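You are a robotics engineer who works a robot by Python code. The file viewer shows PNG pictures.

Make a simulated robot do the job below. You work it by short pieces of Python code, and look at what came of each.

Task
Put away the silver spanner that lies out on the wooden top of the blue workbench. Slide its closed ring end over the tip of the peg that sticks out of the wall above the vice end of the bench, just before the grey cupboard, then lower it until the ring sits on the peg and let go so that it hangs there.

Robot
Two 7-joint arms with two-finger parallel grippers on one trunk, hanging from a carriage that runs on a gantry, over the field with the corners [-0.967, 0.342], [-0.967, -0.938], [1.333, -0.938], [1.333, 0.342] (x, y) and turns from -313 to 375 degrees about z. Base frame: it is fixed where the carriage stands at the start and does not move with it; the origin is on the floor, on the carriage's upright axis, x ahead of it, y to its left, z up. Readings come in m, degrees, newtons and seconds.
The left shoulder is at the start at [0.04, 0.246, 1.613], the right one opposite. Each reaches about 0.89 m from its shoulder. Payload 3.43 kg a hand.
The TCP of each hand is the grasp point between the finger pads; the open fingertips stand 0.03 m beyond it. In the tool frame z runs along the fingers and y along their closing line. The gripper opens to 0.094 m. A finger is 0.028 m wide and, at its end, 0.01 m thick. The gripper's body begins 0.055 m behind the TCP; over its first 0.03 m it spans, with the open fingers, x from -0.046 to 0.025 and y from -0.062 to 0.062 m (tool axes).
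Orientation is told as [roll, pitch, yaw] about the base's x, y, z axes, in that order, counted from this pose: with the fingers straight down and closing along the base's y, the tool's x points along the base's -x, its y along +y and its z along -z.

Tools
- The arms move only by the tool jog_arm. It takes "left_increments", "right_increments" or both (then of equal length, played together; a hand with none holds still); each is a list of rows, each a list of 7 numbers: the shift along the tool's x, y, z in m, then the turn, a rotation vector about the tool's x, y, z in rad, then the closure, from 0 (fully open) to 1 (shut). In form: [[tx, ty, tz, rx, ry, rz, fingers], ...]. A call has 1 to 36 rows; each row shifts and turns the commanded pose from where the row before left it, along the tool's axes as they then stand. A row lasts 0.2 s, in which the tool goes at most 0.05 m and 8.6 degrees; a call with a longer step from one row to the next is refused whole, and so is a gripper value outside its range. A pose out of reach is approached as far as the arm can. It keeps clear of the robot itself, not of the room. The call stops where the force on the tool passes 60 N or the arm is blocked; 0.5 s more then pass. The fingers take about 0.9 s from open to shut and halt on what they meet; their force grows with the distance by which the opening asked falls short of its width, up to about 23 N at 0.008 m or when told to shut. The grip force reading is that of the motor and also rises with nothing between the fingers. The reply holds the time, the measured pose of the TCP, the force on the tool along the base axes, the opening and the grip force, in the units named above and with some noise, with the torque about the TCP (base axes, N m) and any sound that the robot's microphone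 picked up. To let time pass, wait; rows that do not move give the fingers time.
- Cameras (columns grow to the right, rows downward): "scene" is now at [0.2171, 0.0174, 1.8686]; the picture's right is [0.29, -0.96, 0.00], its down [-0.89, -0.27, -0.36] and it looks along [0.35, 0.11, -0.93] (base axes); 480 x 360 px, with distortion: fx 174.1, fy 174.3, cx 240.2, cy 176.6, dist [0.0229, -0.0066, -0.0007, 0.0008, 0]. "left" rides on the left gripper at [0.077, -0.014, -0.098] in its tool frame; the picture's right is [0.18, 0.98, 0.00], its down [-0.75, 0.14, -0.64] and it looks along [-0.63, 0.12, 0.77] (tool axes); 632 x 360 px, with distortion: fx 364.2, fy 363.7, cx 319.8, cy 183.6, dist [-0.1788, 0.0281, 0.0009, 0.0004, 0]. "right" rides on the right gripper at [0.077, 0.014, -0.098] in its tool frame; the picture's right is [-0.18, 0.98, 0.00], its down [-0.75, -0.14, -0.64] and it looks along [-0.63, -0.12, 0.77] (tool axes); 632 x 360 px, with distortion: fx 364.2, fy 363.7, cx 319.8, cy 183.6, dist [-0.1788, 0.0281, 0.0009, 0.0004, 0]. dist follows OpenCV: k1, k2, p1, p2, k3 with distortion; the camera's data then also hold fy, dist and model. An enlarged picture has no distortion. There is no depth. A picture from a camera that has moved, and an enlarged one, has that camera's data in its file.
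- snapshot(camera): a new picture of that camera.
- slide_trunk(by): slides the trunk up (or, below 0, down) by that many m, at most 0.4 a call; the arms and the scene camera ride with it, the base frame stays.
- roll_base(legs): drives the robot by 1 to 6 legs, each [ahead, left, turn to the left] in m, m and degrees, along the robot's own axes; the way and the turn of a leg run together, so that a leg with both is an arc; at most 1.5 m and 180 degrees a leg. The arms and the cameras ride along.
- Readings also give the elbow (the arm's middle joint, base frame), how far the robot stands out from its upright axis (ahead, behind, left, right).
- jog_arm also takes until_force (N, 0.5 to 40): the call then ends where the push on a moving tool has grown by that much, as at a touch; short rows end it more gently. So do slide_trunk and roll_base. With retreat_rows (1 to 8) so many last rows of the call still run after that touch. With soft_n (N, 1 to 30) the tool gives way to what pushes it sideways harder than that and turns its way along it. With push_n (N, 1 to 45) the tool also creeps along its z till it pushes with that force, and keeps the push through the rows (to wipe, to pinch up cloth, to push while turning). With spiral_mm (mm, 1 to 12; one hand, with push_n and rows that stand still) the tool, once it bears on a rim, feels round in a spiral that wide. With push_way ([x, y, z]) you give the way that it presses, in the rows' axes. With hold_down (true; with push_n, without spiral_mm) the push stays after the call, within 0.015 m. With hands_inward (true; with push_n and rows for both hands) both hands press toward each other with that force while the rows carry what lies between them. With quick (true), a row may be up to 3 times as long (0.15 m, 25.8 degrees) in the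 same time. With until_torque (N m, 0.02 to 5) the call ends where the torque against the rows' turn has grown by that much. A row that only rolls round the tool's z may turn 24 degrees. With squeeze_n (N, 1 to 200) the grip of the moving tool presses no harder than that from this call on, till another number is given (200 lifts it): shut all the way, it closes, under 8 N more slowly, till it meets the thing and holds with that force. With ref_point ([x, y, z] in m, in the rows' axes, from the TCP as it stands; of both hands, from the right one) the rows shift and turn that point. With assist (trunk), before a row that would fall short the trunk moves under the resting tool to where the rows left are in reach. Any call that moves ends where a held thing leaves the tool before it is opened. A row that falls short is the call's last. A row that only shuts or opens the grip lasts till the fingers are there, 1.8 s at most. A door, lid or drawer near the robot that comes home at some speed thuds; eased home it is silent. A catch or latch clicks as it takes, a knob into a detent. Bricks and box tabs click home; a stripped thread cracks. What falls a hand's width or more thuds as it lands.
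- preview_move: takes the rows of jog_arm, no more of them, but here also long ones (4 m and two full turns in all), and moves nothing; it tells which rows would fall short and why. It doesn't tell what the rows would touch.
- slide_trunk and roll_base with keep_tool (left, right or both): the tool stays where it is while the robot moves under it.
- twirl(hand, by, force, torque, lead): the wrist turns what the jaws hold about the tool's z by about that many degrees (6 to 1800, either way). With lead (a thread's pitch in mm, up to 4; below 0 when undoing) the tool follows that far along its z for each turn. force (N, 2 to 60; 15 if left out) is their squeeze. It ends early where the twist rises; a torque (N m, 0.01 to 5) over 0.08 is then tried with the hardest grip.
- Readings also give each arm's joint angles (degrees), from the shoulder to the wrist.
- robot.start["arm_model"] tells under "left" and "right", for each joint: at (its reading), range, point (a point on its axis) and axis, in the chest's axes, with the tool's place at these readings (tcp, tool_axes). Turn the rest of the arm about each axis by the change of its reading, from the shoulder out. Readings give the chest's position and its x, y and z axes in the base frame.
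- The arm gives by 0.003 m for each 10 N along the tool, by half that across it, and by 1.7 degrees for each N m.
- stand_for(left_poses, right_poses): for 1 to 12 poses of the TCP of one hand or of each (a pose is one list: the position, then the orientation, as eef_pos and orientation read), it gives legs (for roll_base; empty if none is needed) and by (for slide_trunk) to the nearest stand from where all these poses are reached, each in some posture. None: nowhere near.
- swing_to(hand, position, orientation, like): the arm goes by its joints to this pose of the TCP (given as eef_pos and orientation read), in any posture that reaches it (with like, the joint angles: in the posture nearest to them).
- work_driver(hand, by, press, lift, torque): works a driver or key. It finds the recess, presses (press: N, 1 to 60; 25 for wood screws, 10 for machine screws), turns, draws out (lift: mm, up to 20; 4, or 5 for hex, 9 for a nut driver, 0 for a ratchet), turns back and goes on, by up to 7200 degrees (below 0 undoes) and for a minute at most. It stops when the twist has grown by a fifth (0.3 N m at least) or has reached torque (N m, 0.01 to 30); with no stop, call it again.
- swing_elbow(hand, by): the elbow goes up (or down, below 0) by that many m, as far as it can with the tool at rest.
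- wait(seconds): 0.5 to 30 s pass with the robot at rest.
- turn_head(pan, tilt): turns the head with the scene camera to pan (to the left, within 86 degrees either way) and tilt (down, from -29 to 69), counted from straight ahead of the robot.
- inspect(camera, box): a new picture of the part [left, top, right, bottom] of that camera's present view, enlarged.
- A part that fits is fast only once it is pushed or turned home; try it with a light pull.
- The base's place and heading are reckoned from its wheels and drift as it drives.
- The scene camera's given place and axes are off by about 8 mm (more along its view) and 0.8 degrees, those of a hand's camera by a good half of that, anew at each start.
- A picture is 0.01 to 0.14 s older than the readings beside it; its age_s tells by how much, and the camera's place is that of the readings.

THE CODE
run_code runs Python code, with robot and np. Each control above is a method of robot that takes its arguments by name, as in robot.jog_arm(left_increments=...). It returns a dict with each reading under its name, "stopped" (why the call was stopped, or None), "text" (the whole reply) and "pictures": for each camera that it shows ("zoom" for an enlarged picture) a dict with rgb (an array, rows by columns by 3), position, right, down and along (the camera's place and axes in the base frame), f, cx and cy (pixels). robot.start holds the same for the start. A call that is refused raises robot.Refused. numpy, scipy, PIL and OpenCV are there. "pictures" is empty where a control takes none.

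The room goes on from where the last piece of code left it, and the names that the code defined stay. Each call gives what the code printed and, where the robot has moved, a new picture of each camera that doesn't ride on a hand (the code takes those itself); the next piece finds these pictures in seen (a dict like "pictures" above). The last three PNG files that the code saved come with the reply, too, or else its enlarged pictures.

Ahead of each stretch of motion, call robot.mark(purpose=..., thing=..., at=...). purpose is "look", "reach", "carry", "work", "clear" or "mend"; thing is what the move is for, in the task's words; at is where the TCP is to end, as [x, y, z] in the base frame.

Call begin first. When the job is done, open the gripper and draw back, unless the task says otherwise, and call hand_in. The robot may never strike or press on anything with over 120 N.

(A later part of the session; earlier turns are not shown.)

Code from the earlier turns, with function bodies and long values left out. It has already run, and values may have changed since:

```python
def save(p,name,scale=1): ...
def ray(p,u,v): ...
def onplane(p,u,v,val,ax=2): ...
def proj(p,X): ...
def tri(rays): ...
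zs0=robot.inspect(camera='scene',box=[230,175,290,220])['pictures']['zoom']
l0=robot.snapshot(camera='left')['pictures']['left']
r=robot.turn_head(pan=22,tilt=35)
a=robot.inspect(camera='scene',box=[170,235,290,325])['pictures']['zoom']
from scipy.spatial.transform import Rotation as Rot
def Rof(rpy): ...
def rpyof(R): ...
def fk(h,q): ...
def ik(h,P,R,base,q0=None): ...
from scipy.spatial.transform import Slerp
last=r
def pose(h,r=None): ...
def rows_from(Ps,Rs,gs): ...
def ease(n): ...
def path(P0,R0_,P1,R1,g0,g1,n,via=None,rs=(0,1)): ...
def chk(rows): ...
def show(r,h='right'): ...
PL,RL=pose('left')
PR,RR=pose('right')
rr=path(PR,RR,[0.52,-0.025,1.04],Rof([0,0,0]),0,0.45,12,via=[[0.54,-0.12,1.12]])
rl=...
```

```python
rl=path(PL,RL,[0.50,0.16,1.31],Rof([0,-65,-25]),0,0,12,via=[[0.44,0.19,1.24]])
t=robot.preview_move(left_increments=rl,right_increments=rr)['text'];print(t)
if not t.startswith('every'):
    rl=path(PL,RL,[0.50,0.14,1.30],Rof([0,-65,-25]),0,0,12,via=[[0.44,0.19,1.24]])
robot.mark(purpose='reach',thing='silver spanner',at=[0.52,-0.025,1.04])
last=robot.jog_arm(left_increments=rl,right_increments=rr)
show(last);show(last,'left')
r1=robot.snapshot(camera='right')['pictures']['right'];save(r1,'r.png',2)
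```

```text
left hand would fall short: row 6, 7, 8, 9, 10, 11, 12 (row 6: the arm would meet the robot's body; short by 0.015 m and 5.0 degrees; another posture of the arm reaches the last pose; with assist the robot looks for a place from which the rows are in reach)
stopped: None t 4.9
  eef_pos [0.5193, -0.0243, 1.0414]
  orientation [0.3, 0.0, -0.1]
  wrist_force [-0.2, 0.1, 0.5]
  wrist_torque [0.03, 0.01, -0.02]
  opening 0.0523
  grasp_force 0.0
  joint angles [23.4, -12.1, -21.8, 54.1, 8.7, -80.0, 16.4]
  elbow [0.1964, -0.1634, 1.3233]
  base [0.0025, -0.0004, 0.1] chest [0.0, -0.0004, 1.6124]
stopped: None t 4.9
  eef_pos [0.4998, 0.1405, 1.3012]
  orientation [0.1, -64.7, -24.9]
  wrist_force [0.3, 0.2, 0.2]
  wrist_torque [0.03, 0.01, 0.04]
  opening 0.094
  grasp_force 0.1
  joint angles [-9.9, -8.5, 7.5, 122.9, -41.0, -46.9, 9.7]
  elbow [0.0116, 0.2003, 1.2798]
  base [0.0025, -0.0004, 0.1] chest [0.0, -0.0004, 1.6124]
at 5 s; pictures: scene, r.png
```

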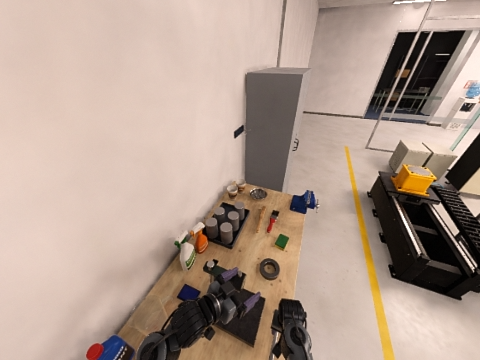

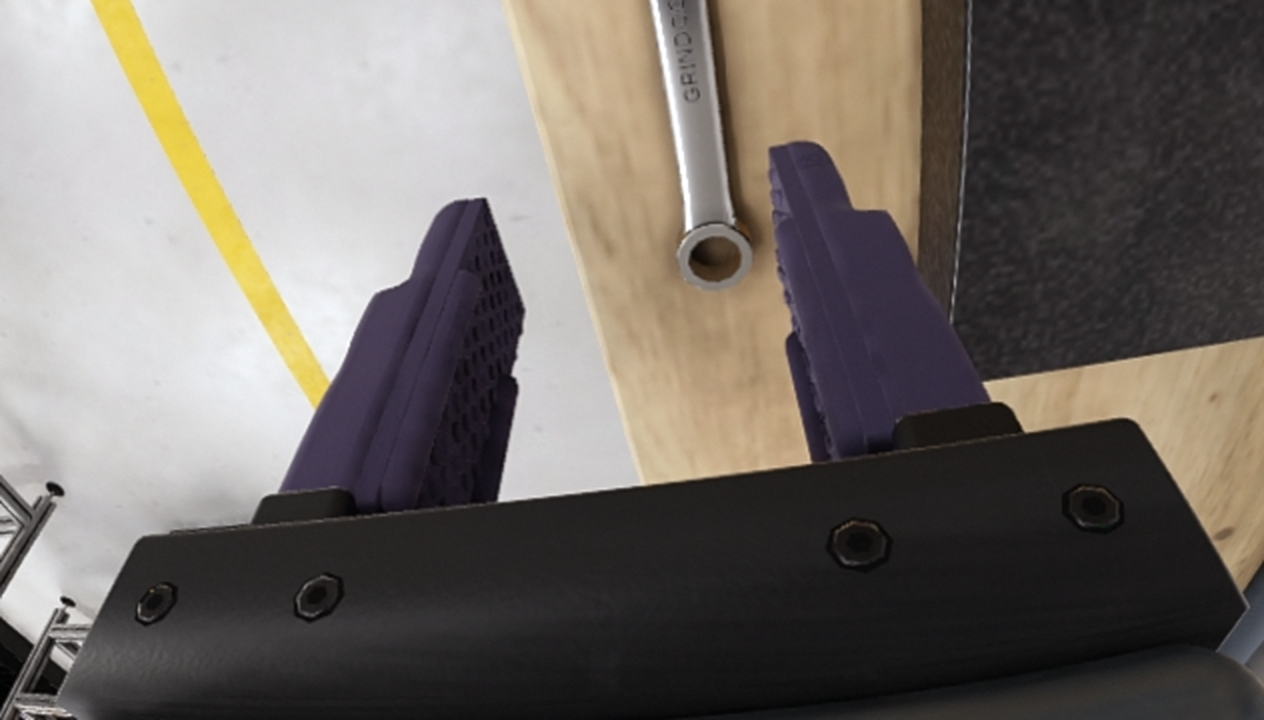

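```python
R1=last
ring_r=ray(r1,715/2,257/2);ring_l=ray(l0,151/1.5,227/1.5);ring_s=ray(zs0,563/2,114/2)
print(tri([ring_r,ring_l]),tri([ring_r,ring_s]),tri([ring_r,ring_l,ring_s]))
for z in (0.87,0.88,0.89):
    print(z,onplane(r1,715/2,257/2,z),onplane(r1,679/2,0,z-0.002),np.linalg.norm(onplane(r1,678/2,260/2,z)-onplane(r1,752/2,253/2,z)),
      np.linalg.norm(onplane(zs0,527/2,110/2,z)-onplane(zs0,601/2,118/2,z)))
P,R=pose('right')
for t in ([0.014,0.026,0.03],[0.014,-0.026,0.03],[-0.014,-0.026,0.03],[-0.014,0.026,0.03]): print(t,proj(r1,P+R@np.array(t))*2)
zr1=robot.inspect(camera='right',box=[200,0,480,180])['pictures']['zoom'];save(zr1,'z1.png',2)
print(zr1['rgb'].shape)
```

```text
(array([ 0.5908, -0.0085,  0.9017]), [0.0013262911651689719, 0.0013262911651689547]) (array([ 0.5716, -0.016 ,  0.9337]), [0.007072833045425457, 0.0070728330454254106]) (array([ 0.5923, -0.015 ,  0.8963]), [0.006174150085046181, 0.005246259184042505, 0.010501571242096585])
0.87 [ 0.6089 -0.0085  0.87  ] [ 0.5013 -0.0069  0.868 ] 0.031923819998412005 0.02820293447275833
0.88 [ 0.6027 -0.0086  0.88  ] [ 0.4991 -0.0071  0.878 ] 0.030737501901109437 0.027920509733395618
0.89 [ 0.5965 -0.0087  0.89  ] [ 0.497  -0.0072  0.888 ] 0.029551183803806867 0.027638084994032943
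[0.014, 0.026, 0.03] [765.9357 176.6429]
[0.014, -0.026, 0.03] [502.8672 221.2962]
[-0.014, -0.026, 0.03] [540.1849 331.7037]
[-0.014, 0.026, 0.03] [776.907  295.8506]
(357, 632, 3)
at 5 s; pictures: z1.png
```

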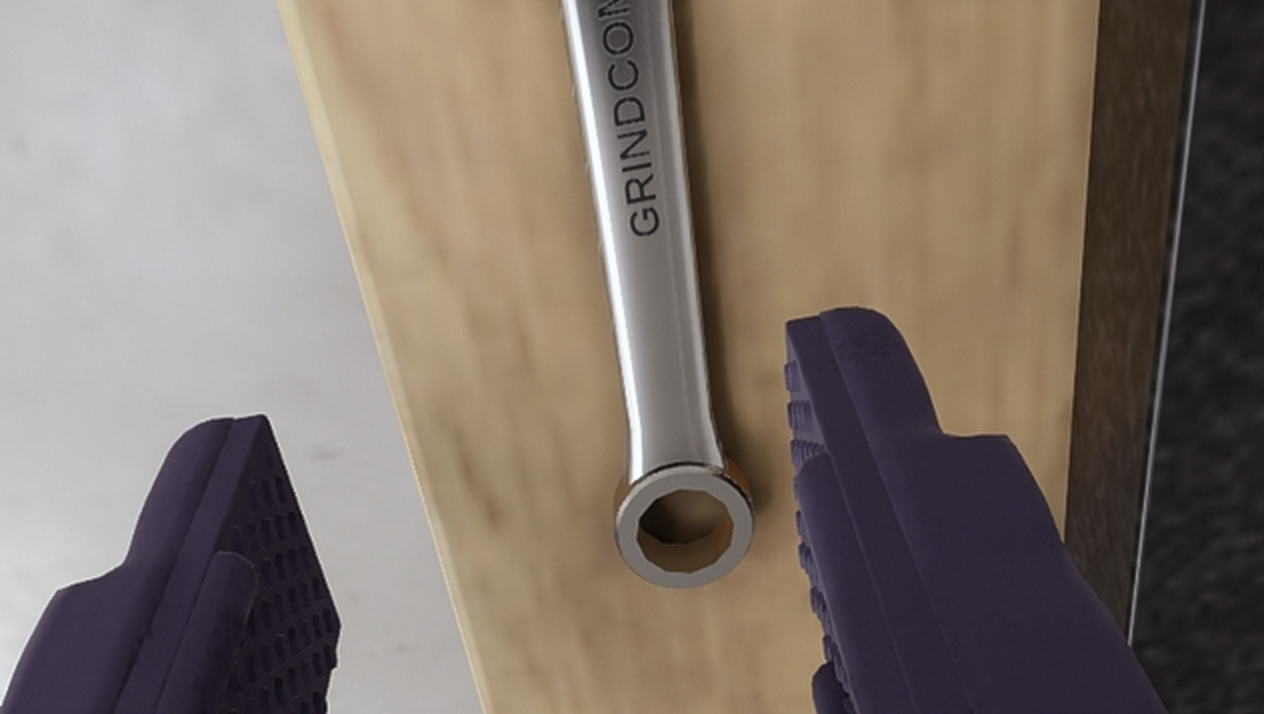

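```python
robot.mark(purpose='reach',thing='silver spanner',at=[0.53,-0.008,0.92])
last=robot.roll_base(legs=[[0.18,0,0]],keep_tool='right');show(last)
r2=robot.snapshot(camera='right')['pictures']['right'];R2=last
zr2=robot.inspect(camera='right',box=[200,0,480,180])['pictures']['zoom']
def go(P1,rpy,g0,g1,n,via=None,h='right',rs=(0,1),**kw):
    global last
    P,R=pose(h);rows=path(P,R,P1,Rof(rpy) if np.size(rpy)==3 else rpy,g0,g1,n,via,rs)
    t=robot.preview_move(**{h+'_increments':rows})['text']
    print(chk(rows),t)
    if not t.startswith('every'): raise RuntimeError(t)
    last=robot.jog_arm(**{h+'_increments':rows},**kw);show(last,h);return last
go([0.528,-0.009,0.96],[0,0,-0.5],0.45,0.5,5)
r3=robot.snapshot(camera='right')['pictures']['right'];R3=last
zr3=robot.inspect(camera='right',box=[200,60,480,240])['pictures']['zoom']
save(r3,'r.png',2);save(zr2,'z1.png',2);save(zr3,'z2.png',2)
```

```text
stopped: None t 5.9
  eef_pos [0.5194, -0.0247, 1.041]
  orientation [0.3, 0.0, -0.1]
  wrist_force [0.6, 0.0, 0.0]
  wrist_torque [-0.02, 0.0, 0.01]
  opening 0.0523
  grasp_force 0.0
  joint angles [23.0, -12.0, -21.9, 54.7, 8.8, -80.2, 16.3]
  elbow [0.1968, -0.1656, 1.3232]
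  base [-0.0009, 0.0016, -0.3] chest [0.0019, 0.0002, 1.6135]
(5, np.float64(0.020134588738829017), np.float64(0.12135913457730557)) right hand would fall short: row 5 (row 5: the arm is stretched; short by 0.011 m and 0.0 degrees; the last pose is in reach with the trunk moved by -0.1 m; with assist the robot looks for a place from which the rows are in reach)
Traceback (most recent call last):
  File "code13", line 13, in <module>
    go([0.528,-0.009,0.96],[0,0,-0.5],0.45,0.5,5)
    ~~^^^^^^^^^^^^^^^^^^^^^^^^^^^^^^^^^^^^^^^^^^^
  File "code13", line 11, in go
    if not t.startswith('every'): raise RuntimeError(t)
                                  ^^^^^^^^^^^^^^^^^^^^^
RuntimeError: right hand would fall short: row 5 (row 5: the arm is stretched; short by 0.011 m and 0.0 degrees; the last pose is in reach with the trunk moved by -0.1 m; with assist the robot looks for a place from which the rows are in reach)
at 6 s; pictures: scene, 041_zoom.png
```

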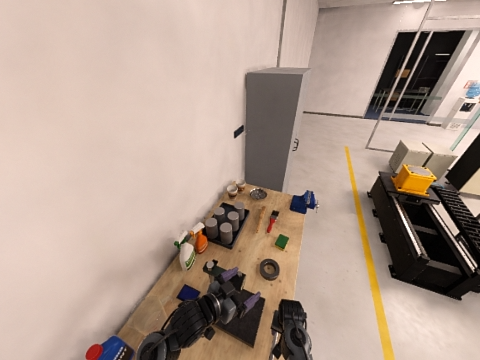

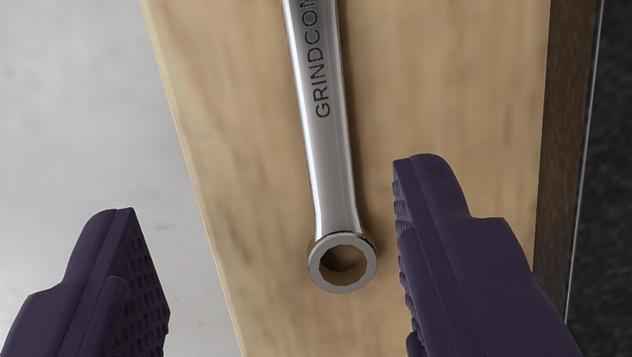

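```python
print(R2['text'])
```

```text
t: 5.9
left_eef_pos: [0.5011, 0.1419, 1.3019]
left_orientation: [0.0, -64.7, -24.9]
left_wrist_force: [1.2, 0.0, 0.2]
left_wrist_torque: [0.0, 0.02, 0.01]
left_opening: 0.094
left_grasp_force: 0.1
left_joint angles: [-9.8, -8.5, 7.5, 123.1, -41.1, -47.0, 9.9]
left_elbow: [0.0151, 0.1982, 1.2767]
right_eef_pos: [0.5194, -0.0247, 1.041]
right_orientation: [0.3, 0.0, -0.1]
right_wrist_force: [0.6, 0.0, 0.0]
right_wrist_torque: [-0.02, 0.0, 0.01]
right_opening: 0.0523
right_grasp_force: 0.0
right_joint angles: [23.0, -12.0, -21.9, 54.7, 8.8, -80.2, 16.3]
right_elbow: [0.1968, -0.1656, 1.3232]
trunk travel left (down, up): [-0.766, 0.015]
robot x, y, heading: [-0.0009, 0.0016, -0.3]
stands out: [0.565, 0.094, 0.311, 0.314]
chest position: [0.0019, 0.0002, 1.6135]
chest axes: [[1.0, 0.0, 0.0], [0.0, 1.0, 0.0], [0.0, 0.0, 1.0]]
head pan, tilt: [21.9, 35.0]
cut short: leg 1
at 6 s; pictures: none, as the robot has not moved
```

```python
P,R=pose('right')
for d in ([-0.18,0,0],[-0.1,0,0],[-0.1,-0.08,0],[0,-0.1,0],[0.005,0.015,-0.05],[-0.15,0.015,-0.12]):
    print(d,robot.preview_move(right_increments=path(P,R,P+d,R,0.45,0.45,8))['text'])
print(onplane(a,558/2,302/2,0.57,0),onplane(a,323/2,235/2,0.57,0))
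```

```text
[-0.18, 0, 0] every row is in reach
[-0.1, 0, 0] every row is in reach
[-0.1, -0.08, 0] every row is in reach
[0, -0.1, 0] every row is in reach
[0.005, 0.015, -0.05] every row is in reach
[-0.15, 0.015, -0.12] every row is in reach
[0.57   0.1671 1.2151] [0.57   0.3022 1.1836]
at 6 s; pictures: scene
```

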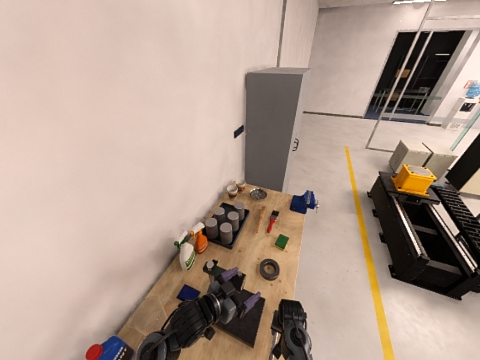

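```python
PL,RL=pose('left');PR,RR=pose('right')
rr=path(PR,RR,[0.526,-0.010,0.99],Rof([0,0,-0.5]),0.45,0.5,5)
for P,o in [([0.50,0.19,1.36],[0,-70,-20]),([0.50,0.20,1.35],[0,-68,-25]),([0.50,0.2,1.36],[0,-70,-15]),([0.51,0.18,1.36],[0,-75,-22])]:
    rl=path(PL,RL,P,Rof(o),0,0,5)
    print(P,o,robot.preview_move(left_increments=rl,right_increments=rr)['text'])
```

```text
[0.5, 0.19, 1.36] [0, -70, -20] every row is in reach
[0.5, 0.2, 1.35] [0, -68, -25] every row is in reach
[0.5, 0.2, 1.36] [0, -70, -15] every row is in reach
[0.51, 0.18, 1.36] [0, -75, -22] every row is in reach
at 6 s; pictures: scene
```

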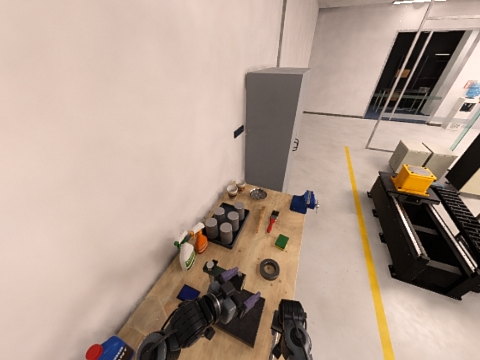

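```python
rl=path(PL,RL,[0.50,0.20,1.355],Rof([0,-68,-25]),0,0,5)
robot.mark(purpose='reach',thing='silver spanner',at=[0.526,-0.010,0.99])
last=robot.jog_arm(left_increments=rl,right_increments=rr);show(last);show(last,'left')
r3=robot.snapshot(camera='right')['pictures']['right'];R3=last
zr3=robot.inspect(camera='right',box=[200,30,480,210])['pictures']['zoom']
last=robot.roll_base(legs=[[0.15,0,0]],keep_tool='right');print(last['text'])
r4=robot.snapshot(camera='right')['pictures']['right'];R4=last
zr4=robot.inspect(camera='right',box=[200,30,480,210])['pictures']['zoom']
save(r4,'r.png',2);save(zr3,'z1.png',2);save(zr4,'z2.png',2)
```

```text
stopped: None t 7.5
  eef_pos [0.5259, -0.0106, 0.99]
  orientation [0.2, 0.2, -0.7]
  wrist_force [-0.2, 0.6, 0.0]
  wrist_torque [0.0, -0.02, 0.0]
  opening 0.0463
  grasp_force 0.1
  joint angles [31.6, -15.3, -20.1, 31.8, 4.0, -66.5, 22.0]
  elbow [0.2392, -0.1466, 1.3531]
  base [-0.0009, 0.0016, -0.3] chest [0.0019, 0.0002, 1.6136]
stopped: None t 7.5
  eef_pos [0.5013, 0.1993, 1.3536]
  orientation [-0.3, -67.8, -25.0]
  wrist_force [0.2, -0.6, 0.1]
  wrist_torque [-0.01, -0.01, 0.01]
  opening 0.094
  grasp_force 0.2
  joint angles [-3.8, 0.5, 17.6, 127.6, -60.5, -42.8, 32.9]
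  elbow [0.0518, 0.2582, 1.273]
  base [-0.0009, 0.0016, -0.3] chest [0.0019, 0.0002, 1.6136]
t: 8.5
left_eef_pos: [0.5064, 0.1997, 1.3533]
left_orientation: [-0.3, -67.8, -25.0]
left_wrist_force: [-0.1, 0.5, -0.7]
left_wrist_torque: [0.03, -0.02, 0.0]
left_opening: 0.094
left_grasp_force: 0.0
left_joint angles: [-3.8, 0.5, 17.5, 127.6, -60.5, -42.8, 32.8]
left_elbow: [0.0518, 0.258, 1.2752]
right_eef_pos: [0.526, -0.0109, 0.9898]
right_orientation: [0.1, 0.2, -0.7]
right_wrist_force: [-0.4, 0.4, 0.3]
right_wrist_torque: [0.03, 0.01, -0.03]
right_opening: 0.0463
right_grasp_force: 0.1
right_joint angles: [29.7, -14.8, -20.8, 35.1, 4.4, -67.8, 21.9]
right_elbow: [0.2359, -0.1501, 1.3432]
trunk travel left (down, up): [-0.766, 0.015]
robot x, y, heading: [0.0107, -0.0053, 0.1]
stands out: [0.568, 0.094, 0.391, 0.316]
chest position: [0.0076, -0.0004, 1.6129]
chest axes: [[1.0, 0.0, -0.0001], [0.0, 1.0, 0.0], [0.0001, 0.0, 1.0]]
head pan, tilt: [21.9, 35.0]
cut short: leg 1
at 8 s; pictures: scene, r.png, z1.png, z2.png
```

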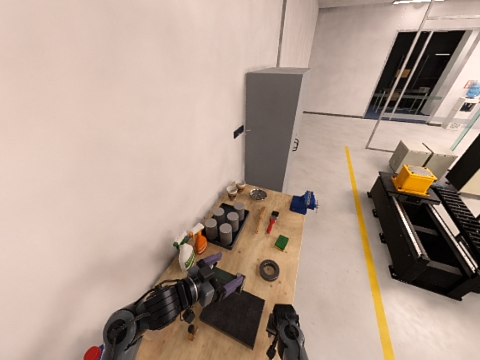

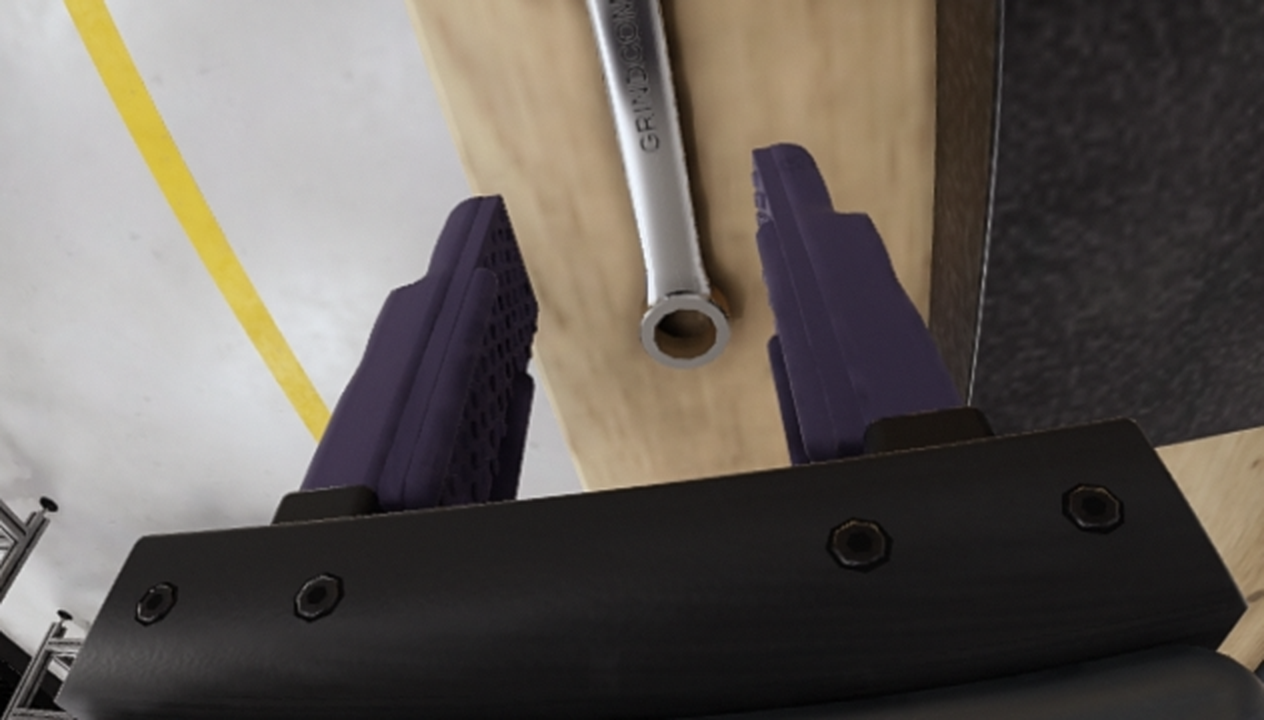

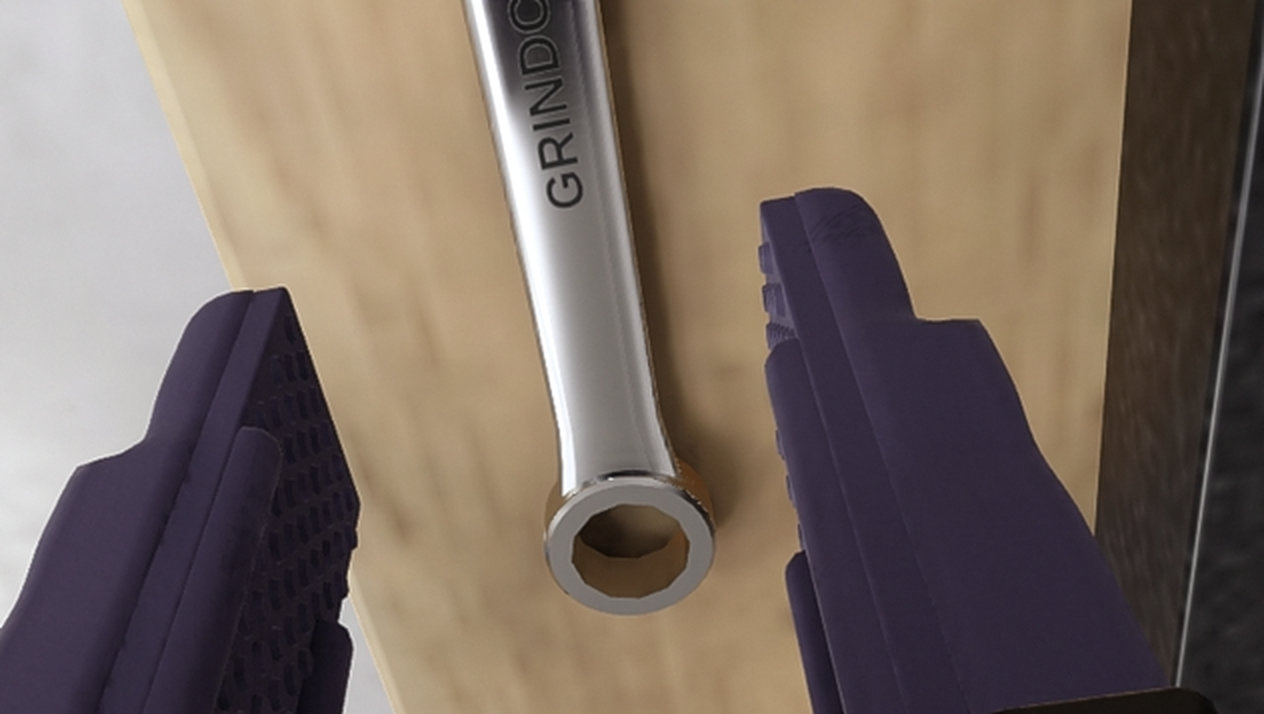

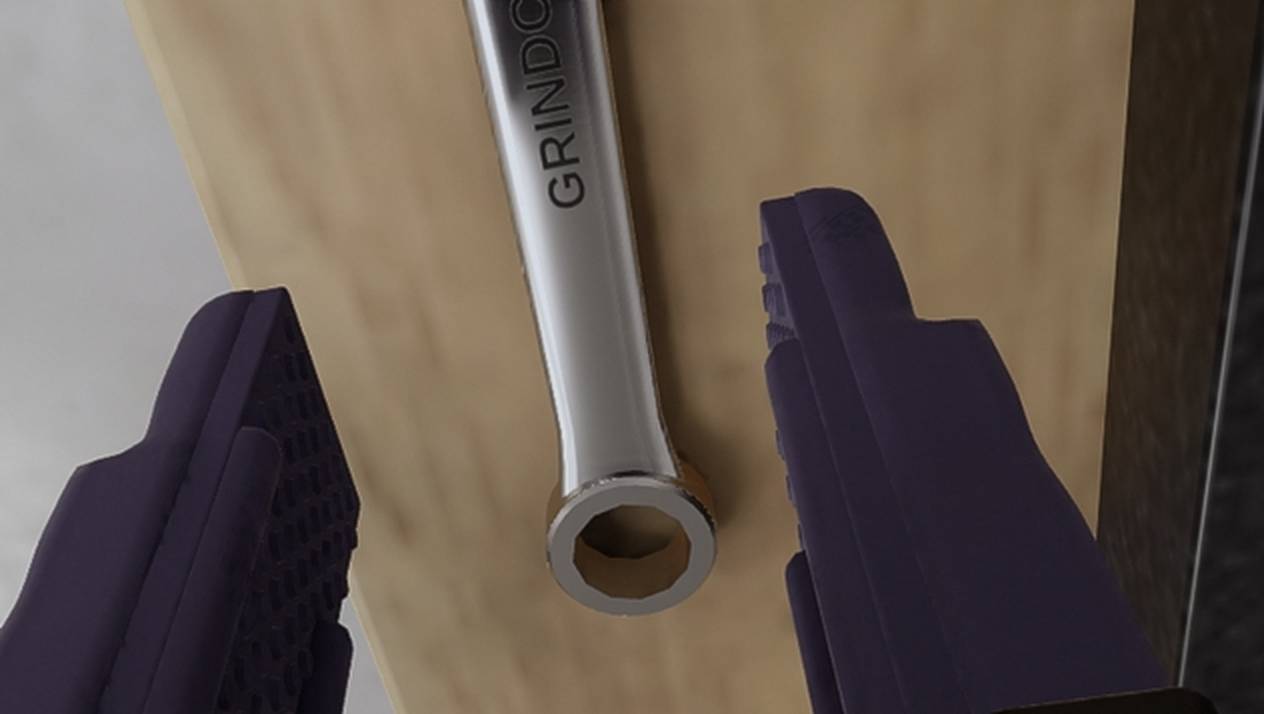

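```python
A=ray(zr1,684/2,529/2);B=ray(zr3,630/2,548/2)
print(tri([A,B]),tri([A,B,ring_l]))
print('G',tri([ray(zr1,643/2,220/2),ray(zr3,565/2,191/2)]))
for z in (0.89,0.90,0.91):
    print(z,onplane(zr4,632/2,548/2,z),onplane(zr4,535/2,0,z-0.003),onplane(zr4,602/2,400/2,z-0.003),
      np.linalg.norm(onplane(zr1,616/2,534/2,z)-onplane(zr1,752/2,524/2,z)),np.linalg.norm(onplane(zr3,547/2,555/2,z)-onplane(zr3,713/2,541/2,z)),
      np.linalg.norm(onplane(zr3,572/2,555/2,z)-onplane(zr3,689/2,545/2,z)))
top=onplane(zr3,628/2,504/2,0.90);print('depth of ring',top,onplane(zr3,635/2,557/2,top[0],0))
```

```text
(array([ 0.5863, -0.009 ,  0.907 ]), [8.47019706057584e-06, 8.470197060618928e-06]) (array([ 0.5914, -0.0091,  0.9008]), [0.001064223681661281, 0.0005328439254548757, 0.0014243196688349445])
G (array([ 0.5244, -0.0084,  0.9037]), [0.00018593185902415524, 0.0001859318590240833])
0.89 [ 0.5991 -0.0102  0.89  ] [ 0.5031 -0.0086  0.887 ] [ 0.5689 -0.0105  0.887 ] 0.029813066607029027 0.03065266080395884 0.021631810111567364
0.9 [ 0.5915 -0.0095  0.9   ] [ 0.5005 -0.008   0.897 ] [ 0.563  -0.0098  0.897 ] 0.028616235350223354 0.029108446153885355 0.020542046377987153
0.91 [ 0.584  -0.0088  0.91  ] [ 0.4978 -0.0074  0.907 ] [ 0.557  -0.0091  0.907 ] 0.027419404093417695 0.027564231503811855 0.019452282644406925
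depth of ring [ 0.5823 -0.0084  0.9   ] [ 0.5823 -0.008   0.915 ]
at 8 s; pictures: none, as the robot has not moved
```

```python
robot.mark(purpose='reach',thing='silver spanner',at=[0.527,-0.008,0.926])
last=robot.slide_trunk(by=-0.055);print(last['text'])
r5=robot.snapshot(camera='right')['pictures']['right'];R5=last
zr5=robot.inspect(camera='right',box=[180,80,480,260])['pictures']['zoom']
save(r5,'r.png',2);save(zr5,'z1.png',2)
```

```text
t: 9.7
left_eef_pos: [0.5065, 0.2, 1.3001]
left_orientation: [-0.2, -67.8, -25.1]
left_wrist_force: [-0.6, 0.3, 0.2]
left_wrist_torque: [0.03, -0.06, 0.01]
left_opening: 0.094
left_grasp_force: 0.1
left_joint angles: [-3.8, 0.5, 17.5, 127.6, -60.4, -42.7, 32.8]
left_elbow: [0.0542, 0.2617, 1.2198]
right_eef_pos: [0.5268, -0.0131, 0.9354]
right_orientation: [0.1, 0.2, -0.7]
right_wrist_force: [0.8, 1.1, 0.1]
right_wrist_torque: [-0.01, -0.01, -0.06]
right_opening: 0.0463
right_grasp_force: 0.1
right_joint angles: [29.7, -14.8, -20.7, 35.0, 4.5, -67.8, 21.8]
right_elbow: [0.2321, -0.1489, 1.2899]
trunk travel left (down, up): [-0.711, 0.07]
robot x, y, heading: [0.0107, -0.0053, 0.1]
stands out: [0.568, 0.094, 0.391, 0.316]
chest position: [0.0093, 0.0002, 1.5588]
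chest axes: [[1.0, 0.0, 0.0001], [0.0, 1.0, 0.0], [-0.0001, 0.0, 1.0]]
head pan, tilt: [21.9, 35.0]
at 10 s; pictures: scene, r.png, z1.png
```

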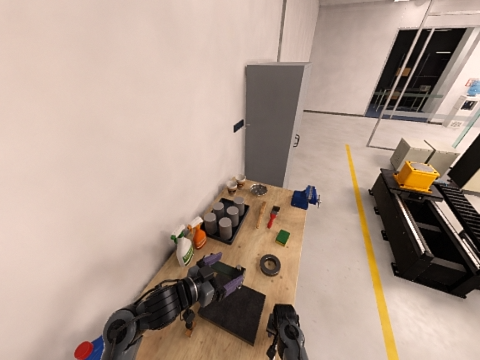

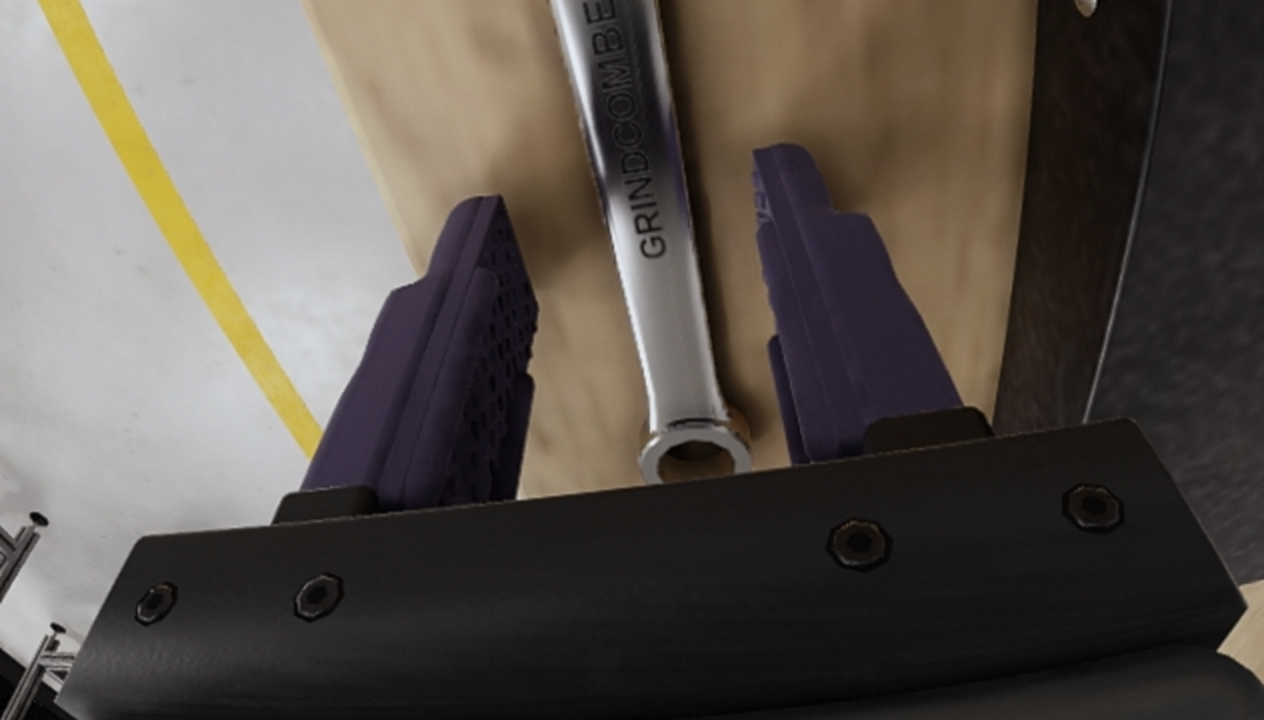

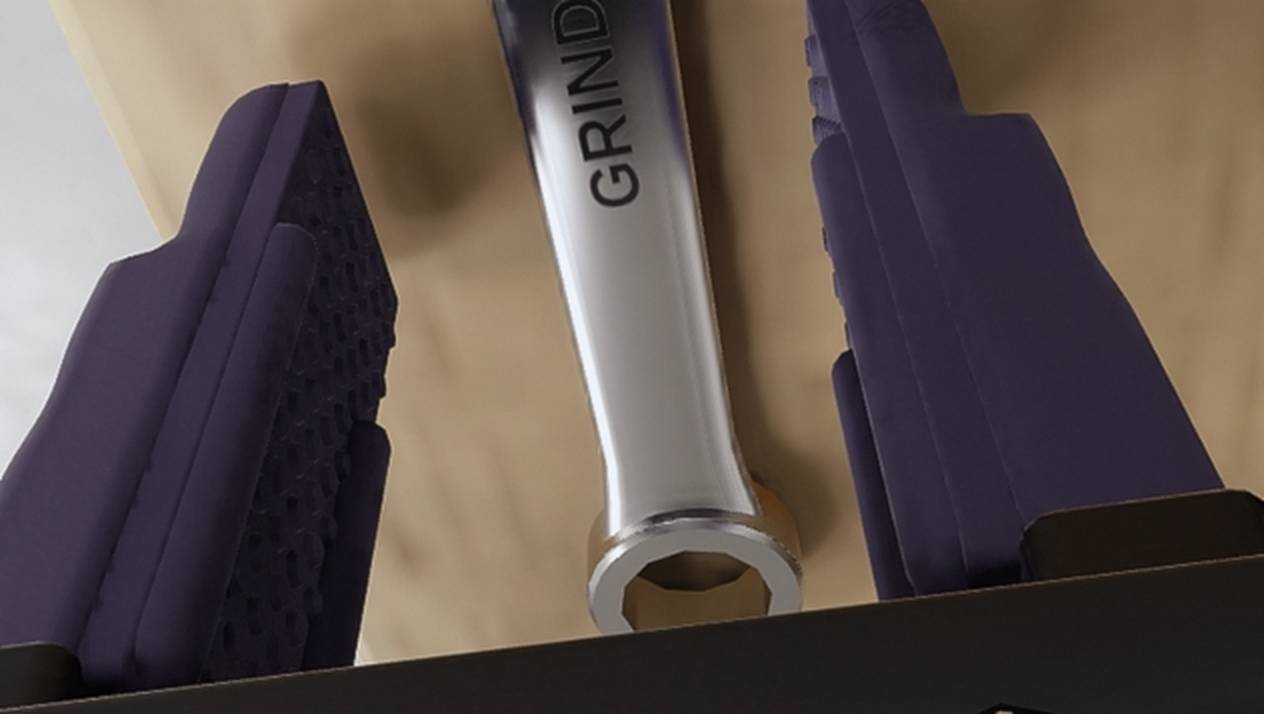

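```python
G=[ray(zr1,643/2,220/2),ray(zr3,565/2,191/2),ray(zr5,615/2,186/2)];print('G',tri(G),tri(G[1:]))
E=[ray(zr1,678/2,489/2),ray(zr3,625/2,504/2),ray(zr5,690/2,551/2)];print('near inner edge',tri(E),tri(E[1:]))
for z in (0.895,0.90,0.905,0.91):
    print(z,np.linalg.norm(onplane(zr1,616/2,534/2,z)-onplane(zr1,752/2,524/2,z)),np.linalg.norm(onplane(zr5,589/2,602/2,z)-onplane(zr5,803/2,582/2,z)),onplane(zr5,696/2,592/2,z),onplane(zr5,615/2,186/2,z-0.003))
P,R=pose('right')
ringc=onplane(zr5,696/2,594/2,0.903)
for x in (0.535,0.542,0.55):
    d=P-np.array([x,-0.009,0.922])
    print(x,proj(r5,ringc+d)*2,proj(r5,ringc+d+[0.01,0,0])*2,robot.preview_move(right_increments=path(P,R,[x,-0.009,0.917],R,0.5,0.5,4))['text'])
```

```text
G (array([ 0.5217, -0.0085,  0.9108]), [9.99818028673441e-05, 0.0006858685327199632, 0.0006077739664386691]) (array([ 0.521 , -0.0083,  0.912 ]), [0.0006384698732423538, 0.0006384698732423496])
near inner edge (array([ 0.5729, -0.0088,  0.9136]), [0.0003768388563057822, 0.0008787289695319663, 0.0005047214597539526]) (array([ 0.5711, -0.0085,  0.9157]), [0.0006412855375140178, 0.0006412855375140056])
0.895 0.029214650978626206 0.031770571234261864 [ 0.6009 -0.0115  0.895 ] [ 0.5326 -0.0108  0.892 ]
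0.9 0.028616235350223354 0.030630206150476444 [ 0.5954 -0.011   0.9   ] [ 0.5297 -0.0104  0.897 ]
0.905 0.028017819721820537 0.029489841066691017 [ 0.59   -0.0105  0.905 ] [ 0.5268 -0.0099  0.902 ]
0.91 0.027419404093417695 0.028349475982905596 [ 0.5846 -0.01    0.91  ] [ 0.5239 -0.0094  0.907 ]
0.535 [677.8339 482.6662] [684.196  508.0557] every row is in reach
0.542 [673.0758 463.6884] [679.7946 490.4889] right hand would fall short: row 4 (row 4: the arm is stretched; short by 0.005 m and 0.0 degrees; the last pose is in reach with the trunk moved by -0.1 m; with assist the robot looks for a place from which the rows are in reach)
0.55 [667.3049 440.6832] [674.4621 469.2168] right hand would fall short: row 3, 4 (row 3: the arm is stretched; short by 0.007 m and 0.0 degrees; the last pose is in reach with the trunk moved by -0.15 m; with assist the robot looks for a place from which the rows are in reach)
at 10 s; pictures: scene
```

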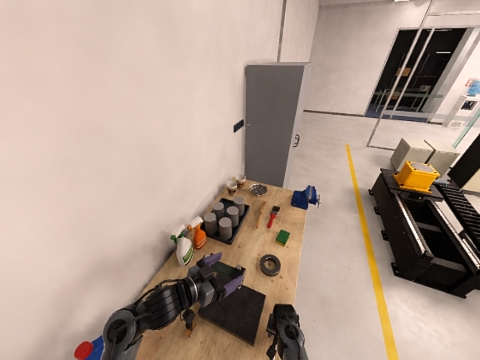

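```python
def toolcam(p,rd,h='right'):
    P,R=pose(h,rd);q=dict(p);q['position']=R.T@(np.array(p['position'])-P)
    for k in ('right','down','along'): q[k]=R.T@np.array(p[k])
    return q
c=toolcam(r5,R5);print(c['position'],c['right'],c['down'],c['along'])
for sgn,obs in ((-1,[((289/1.5,163/1.5),.0941),((485/2,198/2),.0523),((500/2,195/2),.0463)]),(1,[((662/1.5,98/1.5),.0941),((769/2,148/2),.0523),((753/2,150/2),.0463)]),(-1,[((324/1.5,245/1.5),.0941),((524/2,310/2),.0523),((537/2,307/2),.0463)])):
    rs=[]
    for (u,v),w in obs:
        o,d=ray(c,u,v);rs.append((o-np.array([0,sgn*w/2,0]),d))
    print(tri(rs))
```

```text
[ 0.0775  0.0147 -0.0986] [-0.1848  0.9827 -0.0005] [-0.7518 -0.1417 -0.6441] [-0.633  -0.1187  0.7651]
(array([0.0209, 0.0002, 0.0268]), [0.00010234947960431565, 6.141577945092707e-05, 4.383671509872009e-05])
(array([0.0215, 0.002 , 0.0258]), [7.468821996534741e-05, 9.024456639911806e-05, 3.765630215483626e-05])
(array([-0.0055,  0.0005,  0.0259]), [0.00027239918924542363, 7.037470403925532e-05, 0.00023512241495022017])
at 10 s; pictures: none, as the robot has not moved
```

```python
P,R=pose('right')
pts=[P,P+[0.005,0.0013,-0.0003],P+[0.010,0.0026,-0.0008],P+[0.0145,0.0037,-0.0018],P+[0.016,0.004,-0.004],P+[0.016,0.004,-0.006],P+[0.016,0.004,-0.0075],P+[0.016,0.004,-0.009],P+[0.016,0.004,-0.0105],P+[0.016,0.004,-0.012]]
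rows=rows_from(pts,[R]*len(pts),[0.5]+[0.6]*(len(pts)-1))
print(robot.preview_move(right_increments=rows)['text'])
rows.append([0,0,-0.001,0,0,0,0.6])
robot.mark(purpose='reach',thing='silver spanner',at=[0.543,-0.009,0.928])
last=robot.jog_arm(right_increments=rows,until_force=3,retreat_rows=1);print(last['text'])
r6=robot.snapshot(camera='right')['pictures']['right'];R6=last;save(r6,'r.png',2)
```

```text
right hand would fall short: row 8 (row 8: the arm is stretched; short by 0.003 m and 0.0 degrees; the last pose is in reach with the trunk moved by -0.1 m; with assist the robot looks for a place from which the rows are in reach)
t: 12.3
left_eef_pos: [0.5061, 0.1999, 1.2996]
left_orientation: [-0.2, -67.8, -25.1]
left_wrist_force: [-0.4, 0.9, -0.2]
left_wrist_torque: [0.02, 0.03, 0.05]
left_opening: 0.094
left_grasp_force: 0.2
left_joint angles: [-3.8, 0.5, 17.5, 127.6, -60.5, -42.8, 33.0]
left_elbow: [0.0542, 0.2617, 1.2198]
right_eef_pos: [0.5418, -0.0068, 0.9314]
right_orientation: [0.1, 0.2, -0.7]
right_wrist_force: [0.6, 0.0, 0.9]
right_wrist_torque: [0.0, -0.01, -0.03]
right_opening: 0.038
right_grasp_force: 0.0
right_joint angles: [38.8, -17.5, -18.0, 18.4, 3.0, -60.4, 23.0]
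right_elbow: [0.2739, -0.1349, 1.3274]
right joints allow a turn about the tool's z of: [10.0, -210.0]
a touch in row 7; it went on from row 10
trunk travel left (down, up): [-0.711, 0.07]
robot x, y, heading: [0.0107, -0.0053, 0.1]
stands out: [0.585, 0.094, 0.391, 0.318]
chest position: [0.0091, 0.0002, 1.5583]
chest axes: [[1.0, 0.0, -0.0001], [0.0, 1.0, 0.0], [0.0001, 0.0, 1.0]]
head pan, tilt: [21.9, 35.0]
at 12 s; pictures: scene, r.png
```

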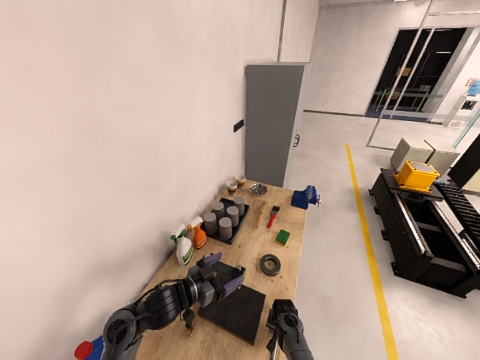

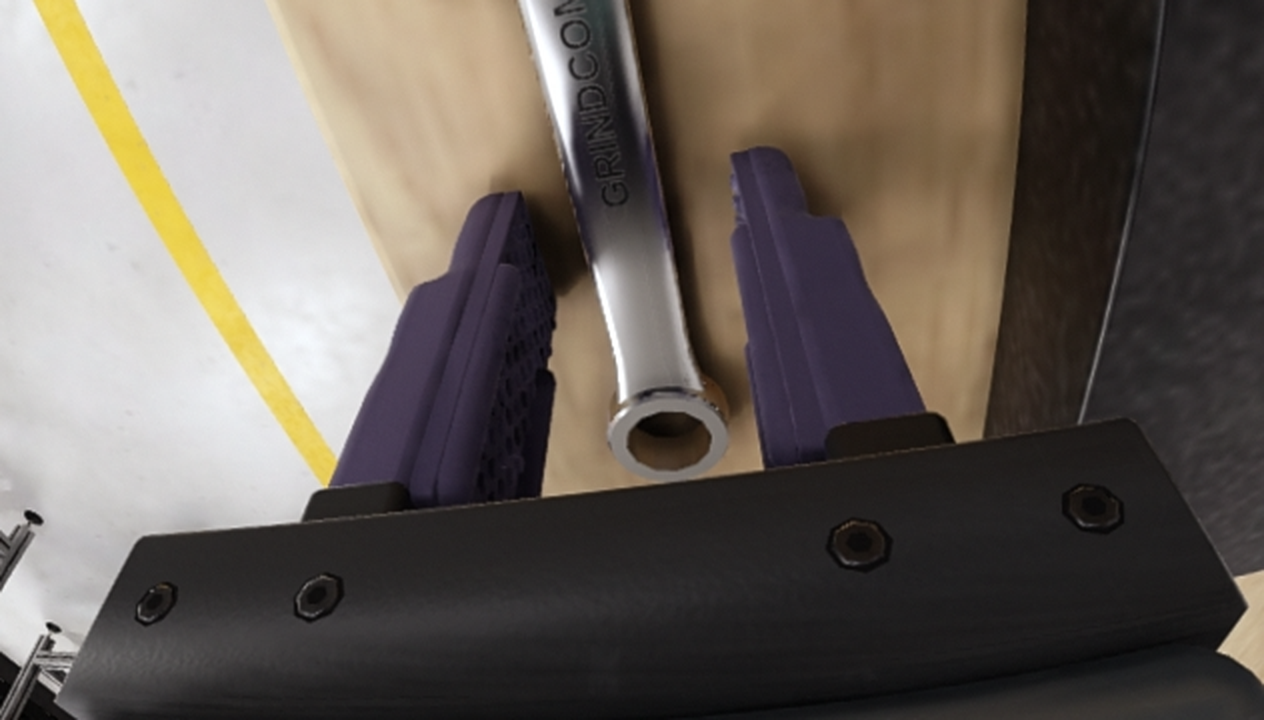

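```python
robot.mark(purpose='reach',thing='silver spanner',at=[0.542,-0.009,0.931])
last=robot.jog_arm(right_increments=[[0,-0.002,0.0003,0,0,0,0.68],[0,0,0,0,0,0,1],[0,0,0,0,0,0,1]]);show(last)
r7=robot.snapshot(camera='right')['pictures']['right'];R7=last;save(r7,'r.png',2)
zr7=robot.inspect(camera='right',box=[260,170,420,260])['pictures']['zoom'];save(zr7,'z1.png',2)
```

```text
stopped: None t 13.3
  eef_pos [0.5422, -0.0095, 0.9318]
  orientation [0.2, 0.2, -0.7]
  wrist_force [0.8, 0.4, 0.4]
  wrist_torque [-0.01, -0.02, 0.01]
  opening 0.0162
  grasp_force 23.8
  joint angles [38.0, -17.2, -18.2, 20.0, 3.1, -61.1, 22.7]
  elbow [0.2715, -0.1361, 1.3234]
  base [0.0107, -0.0053, 0.1] chest [0.0092, 0.0002, 1.5583]
at 13 s; pictures: scene, r.png, z1.png
```

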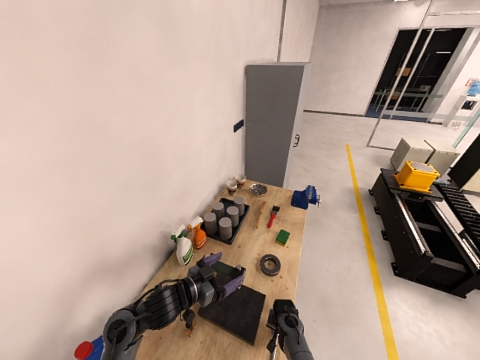

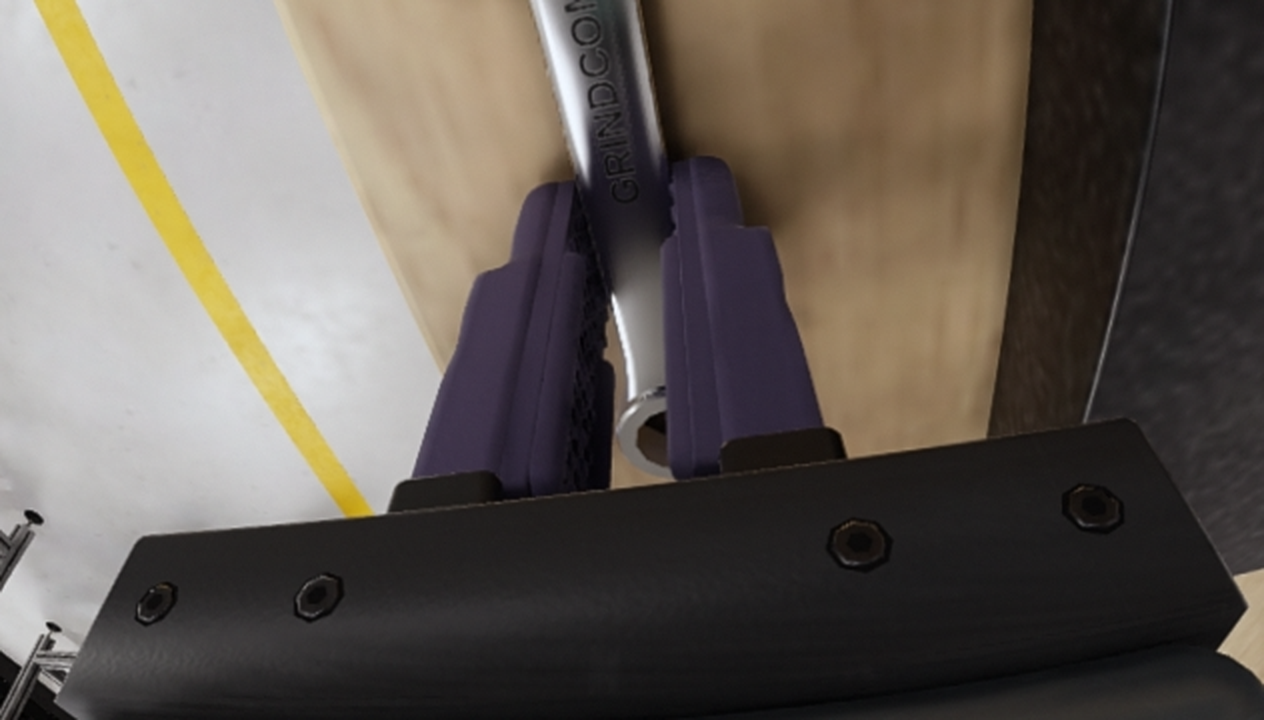

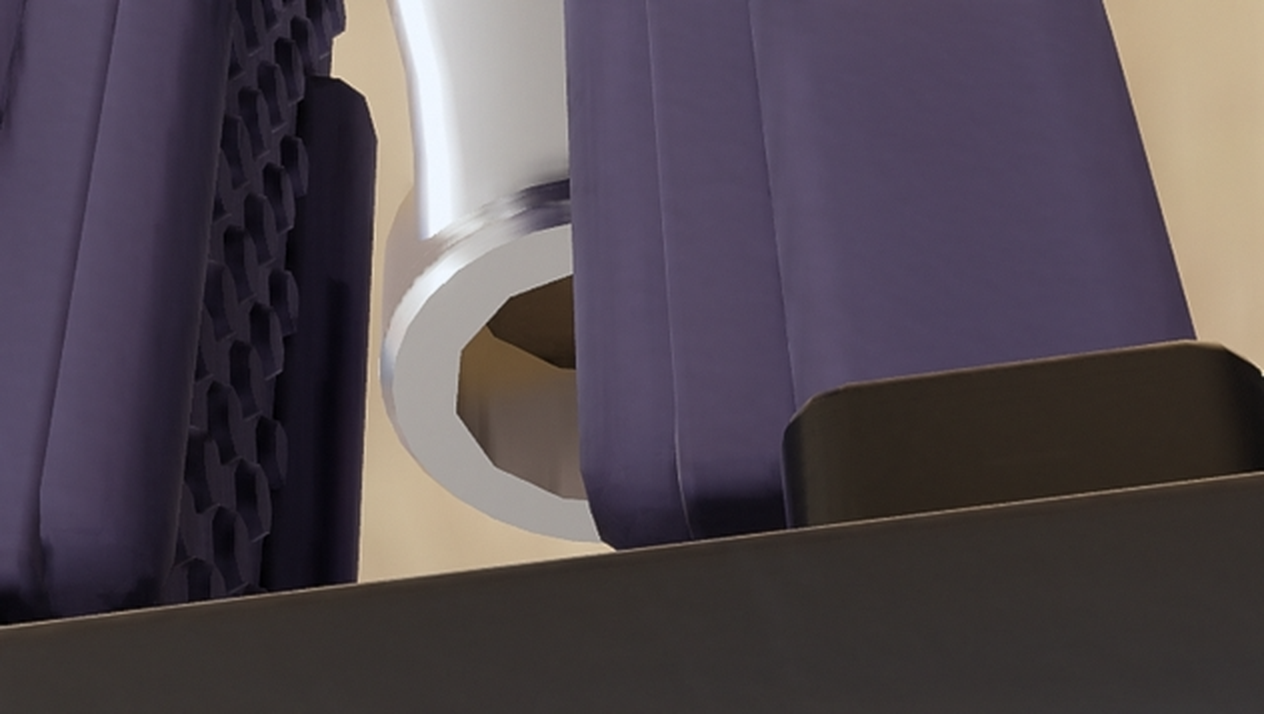

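```python
robot.mark(purpose='carry',thing='silver spanner',at=[0.542,-0.009,1.0])
last=robot.slide_trunk(by=0.068);show(last);show(last,'left')
r8=robot.snapshot(camera='right')['pictures']['right'];R8=last;save(r8,'r.png',2)
zr8=robot.inspect(camera='right',box=[260,170,420,260])['pictures']['zoom'];save(zr8,'z1.png',2)
```

```text
stopped: None t 14.7
  eef_pos [0.5411, -0.0098, 0.9984]
  orientation [0.1, 0.1, -0.7]
  wrist_force [-0.2, 0.0, -0.4]
  wrist_torque [-0.01, -0.07, 0.02]
  opening 0.0162
  grasp_force 23.2
  joint angles [38.6, -17.5, -17.7, 18.3, 3.6, -60.0, 22.2]
  elbow [0.2712, -0.1368, 1.3961]
  base [0.0106, -0.0053, 0.1] chest [0.0068, 0.0002, 1.6264]
stopped: None t 14.7
  eef_pos [0.5059, 0.2005, 1.3664]
  orientation [-0.3, -67.8, -24.8]
  wrist_force [-0.3, -0.1, -0.4]
  wrist_torque [0.05, 0.02, -0.01]
  opening 0.094
  grasp_force 0.1
  joint angles [-3.9, 0.4, 17.5, 127.4, -60.3, -42.7, 32.6]
  elbow [0.0579, 0.2581, 1.2871]
  base [0.0106, -0.0053, 0.1] chest [0.0068, 0.0002, 1.6264]
at 15 s; pictures: scene, r.png, z1.png
```

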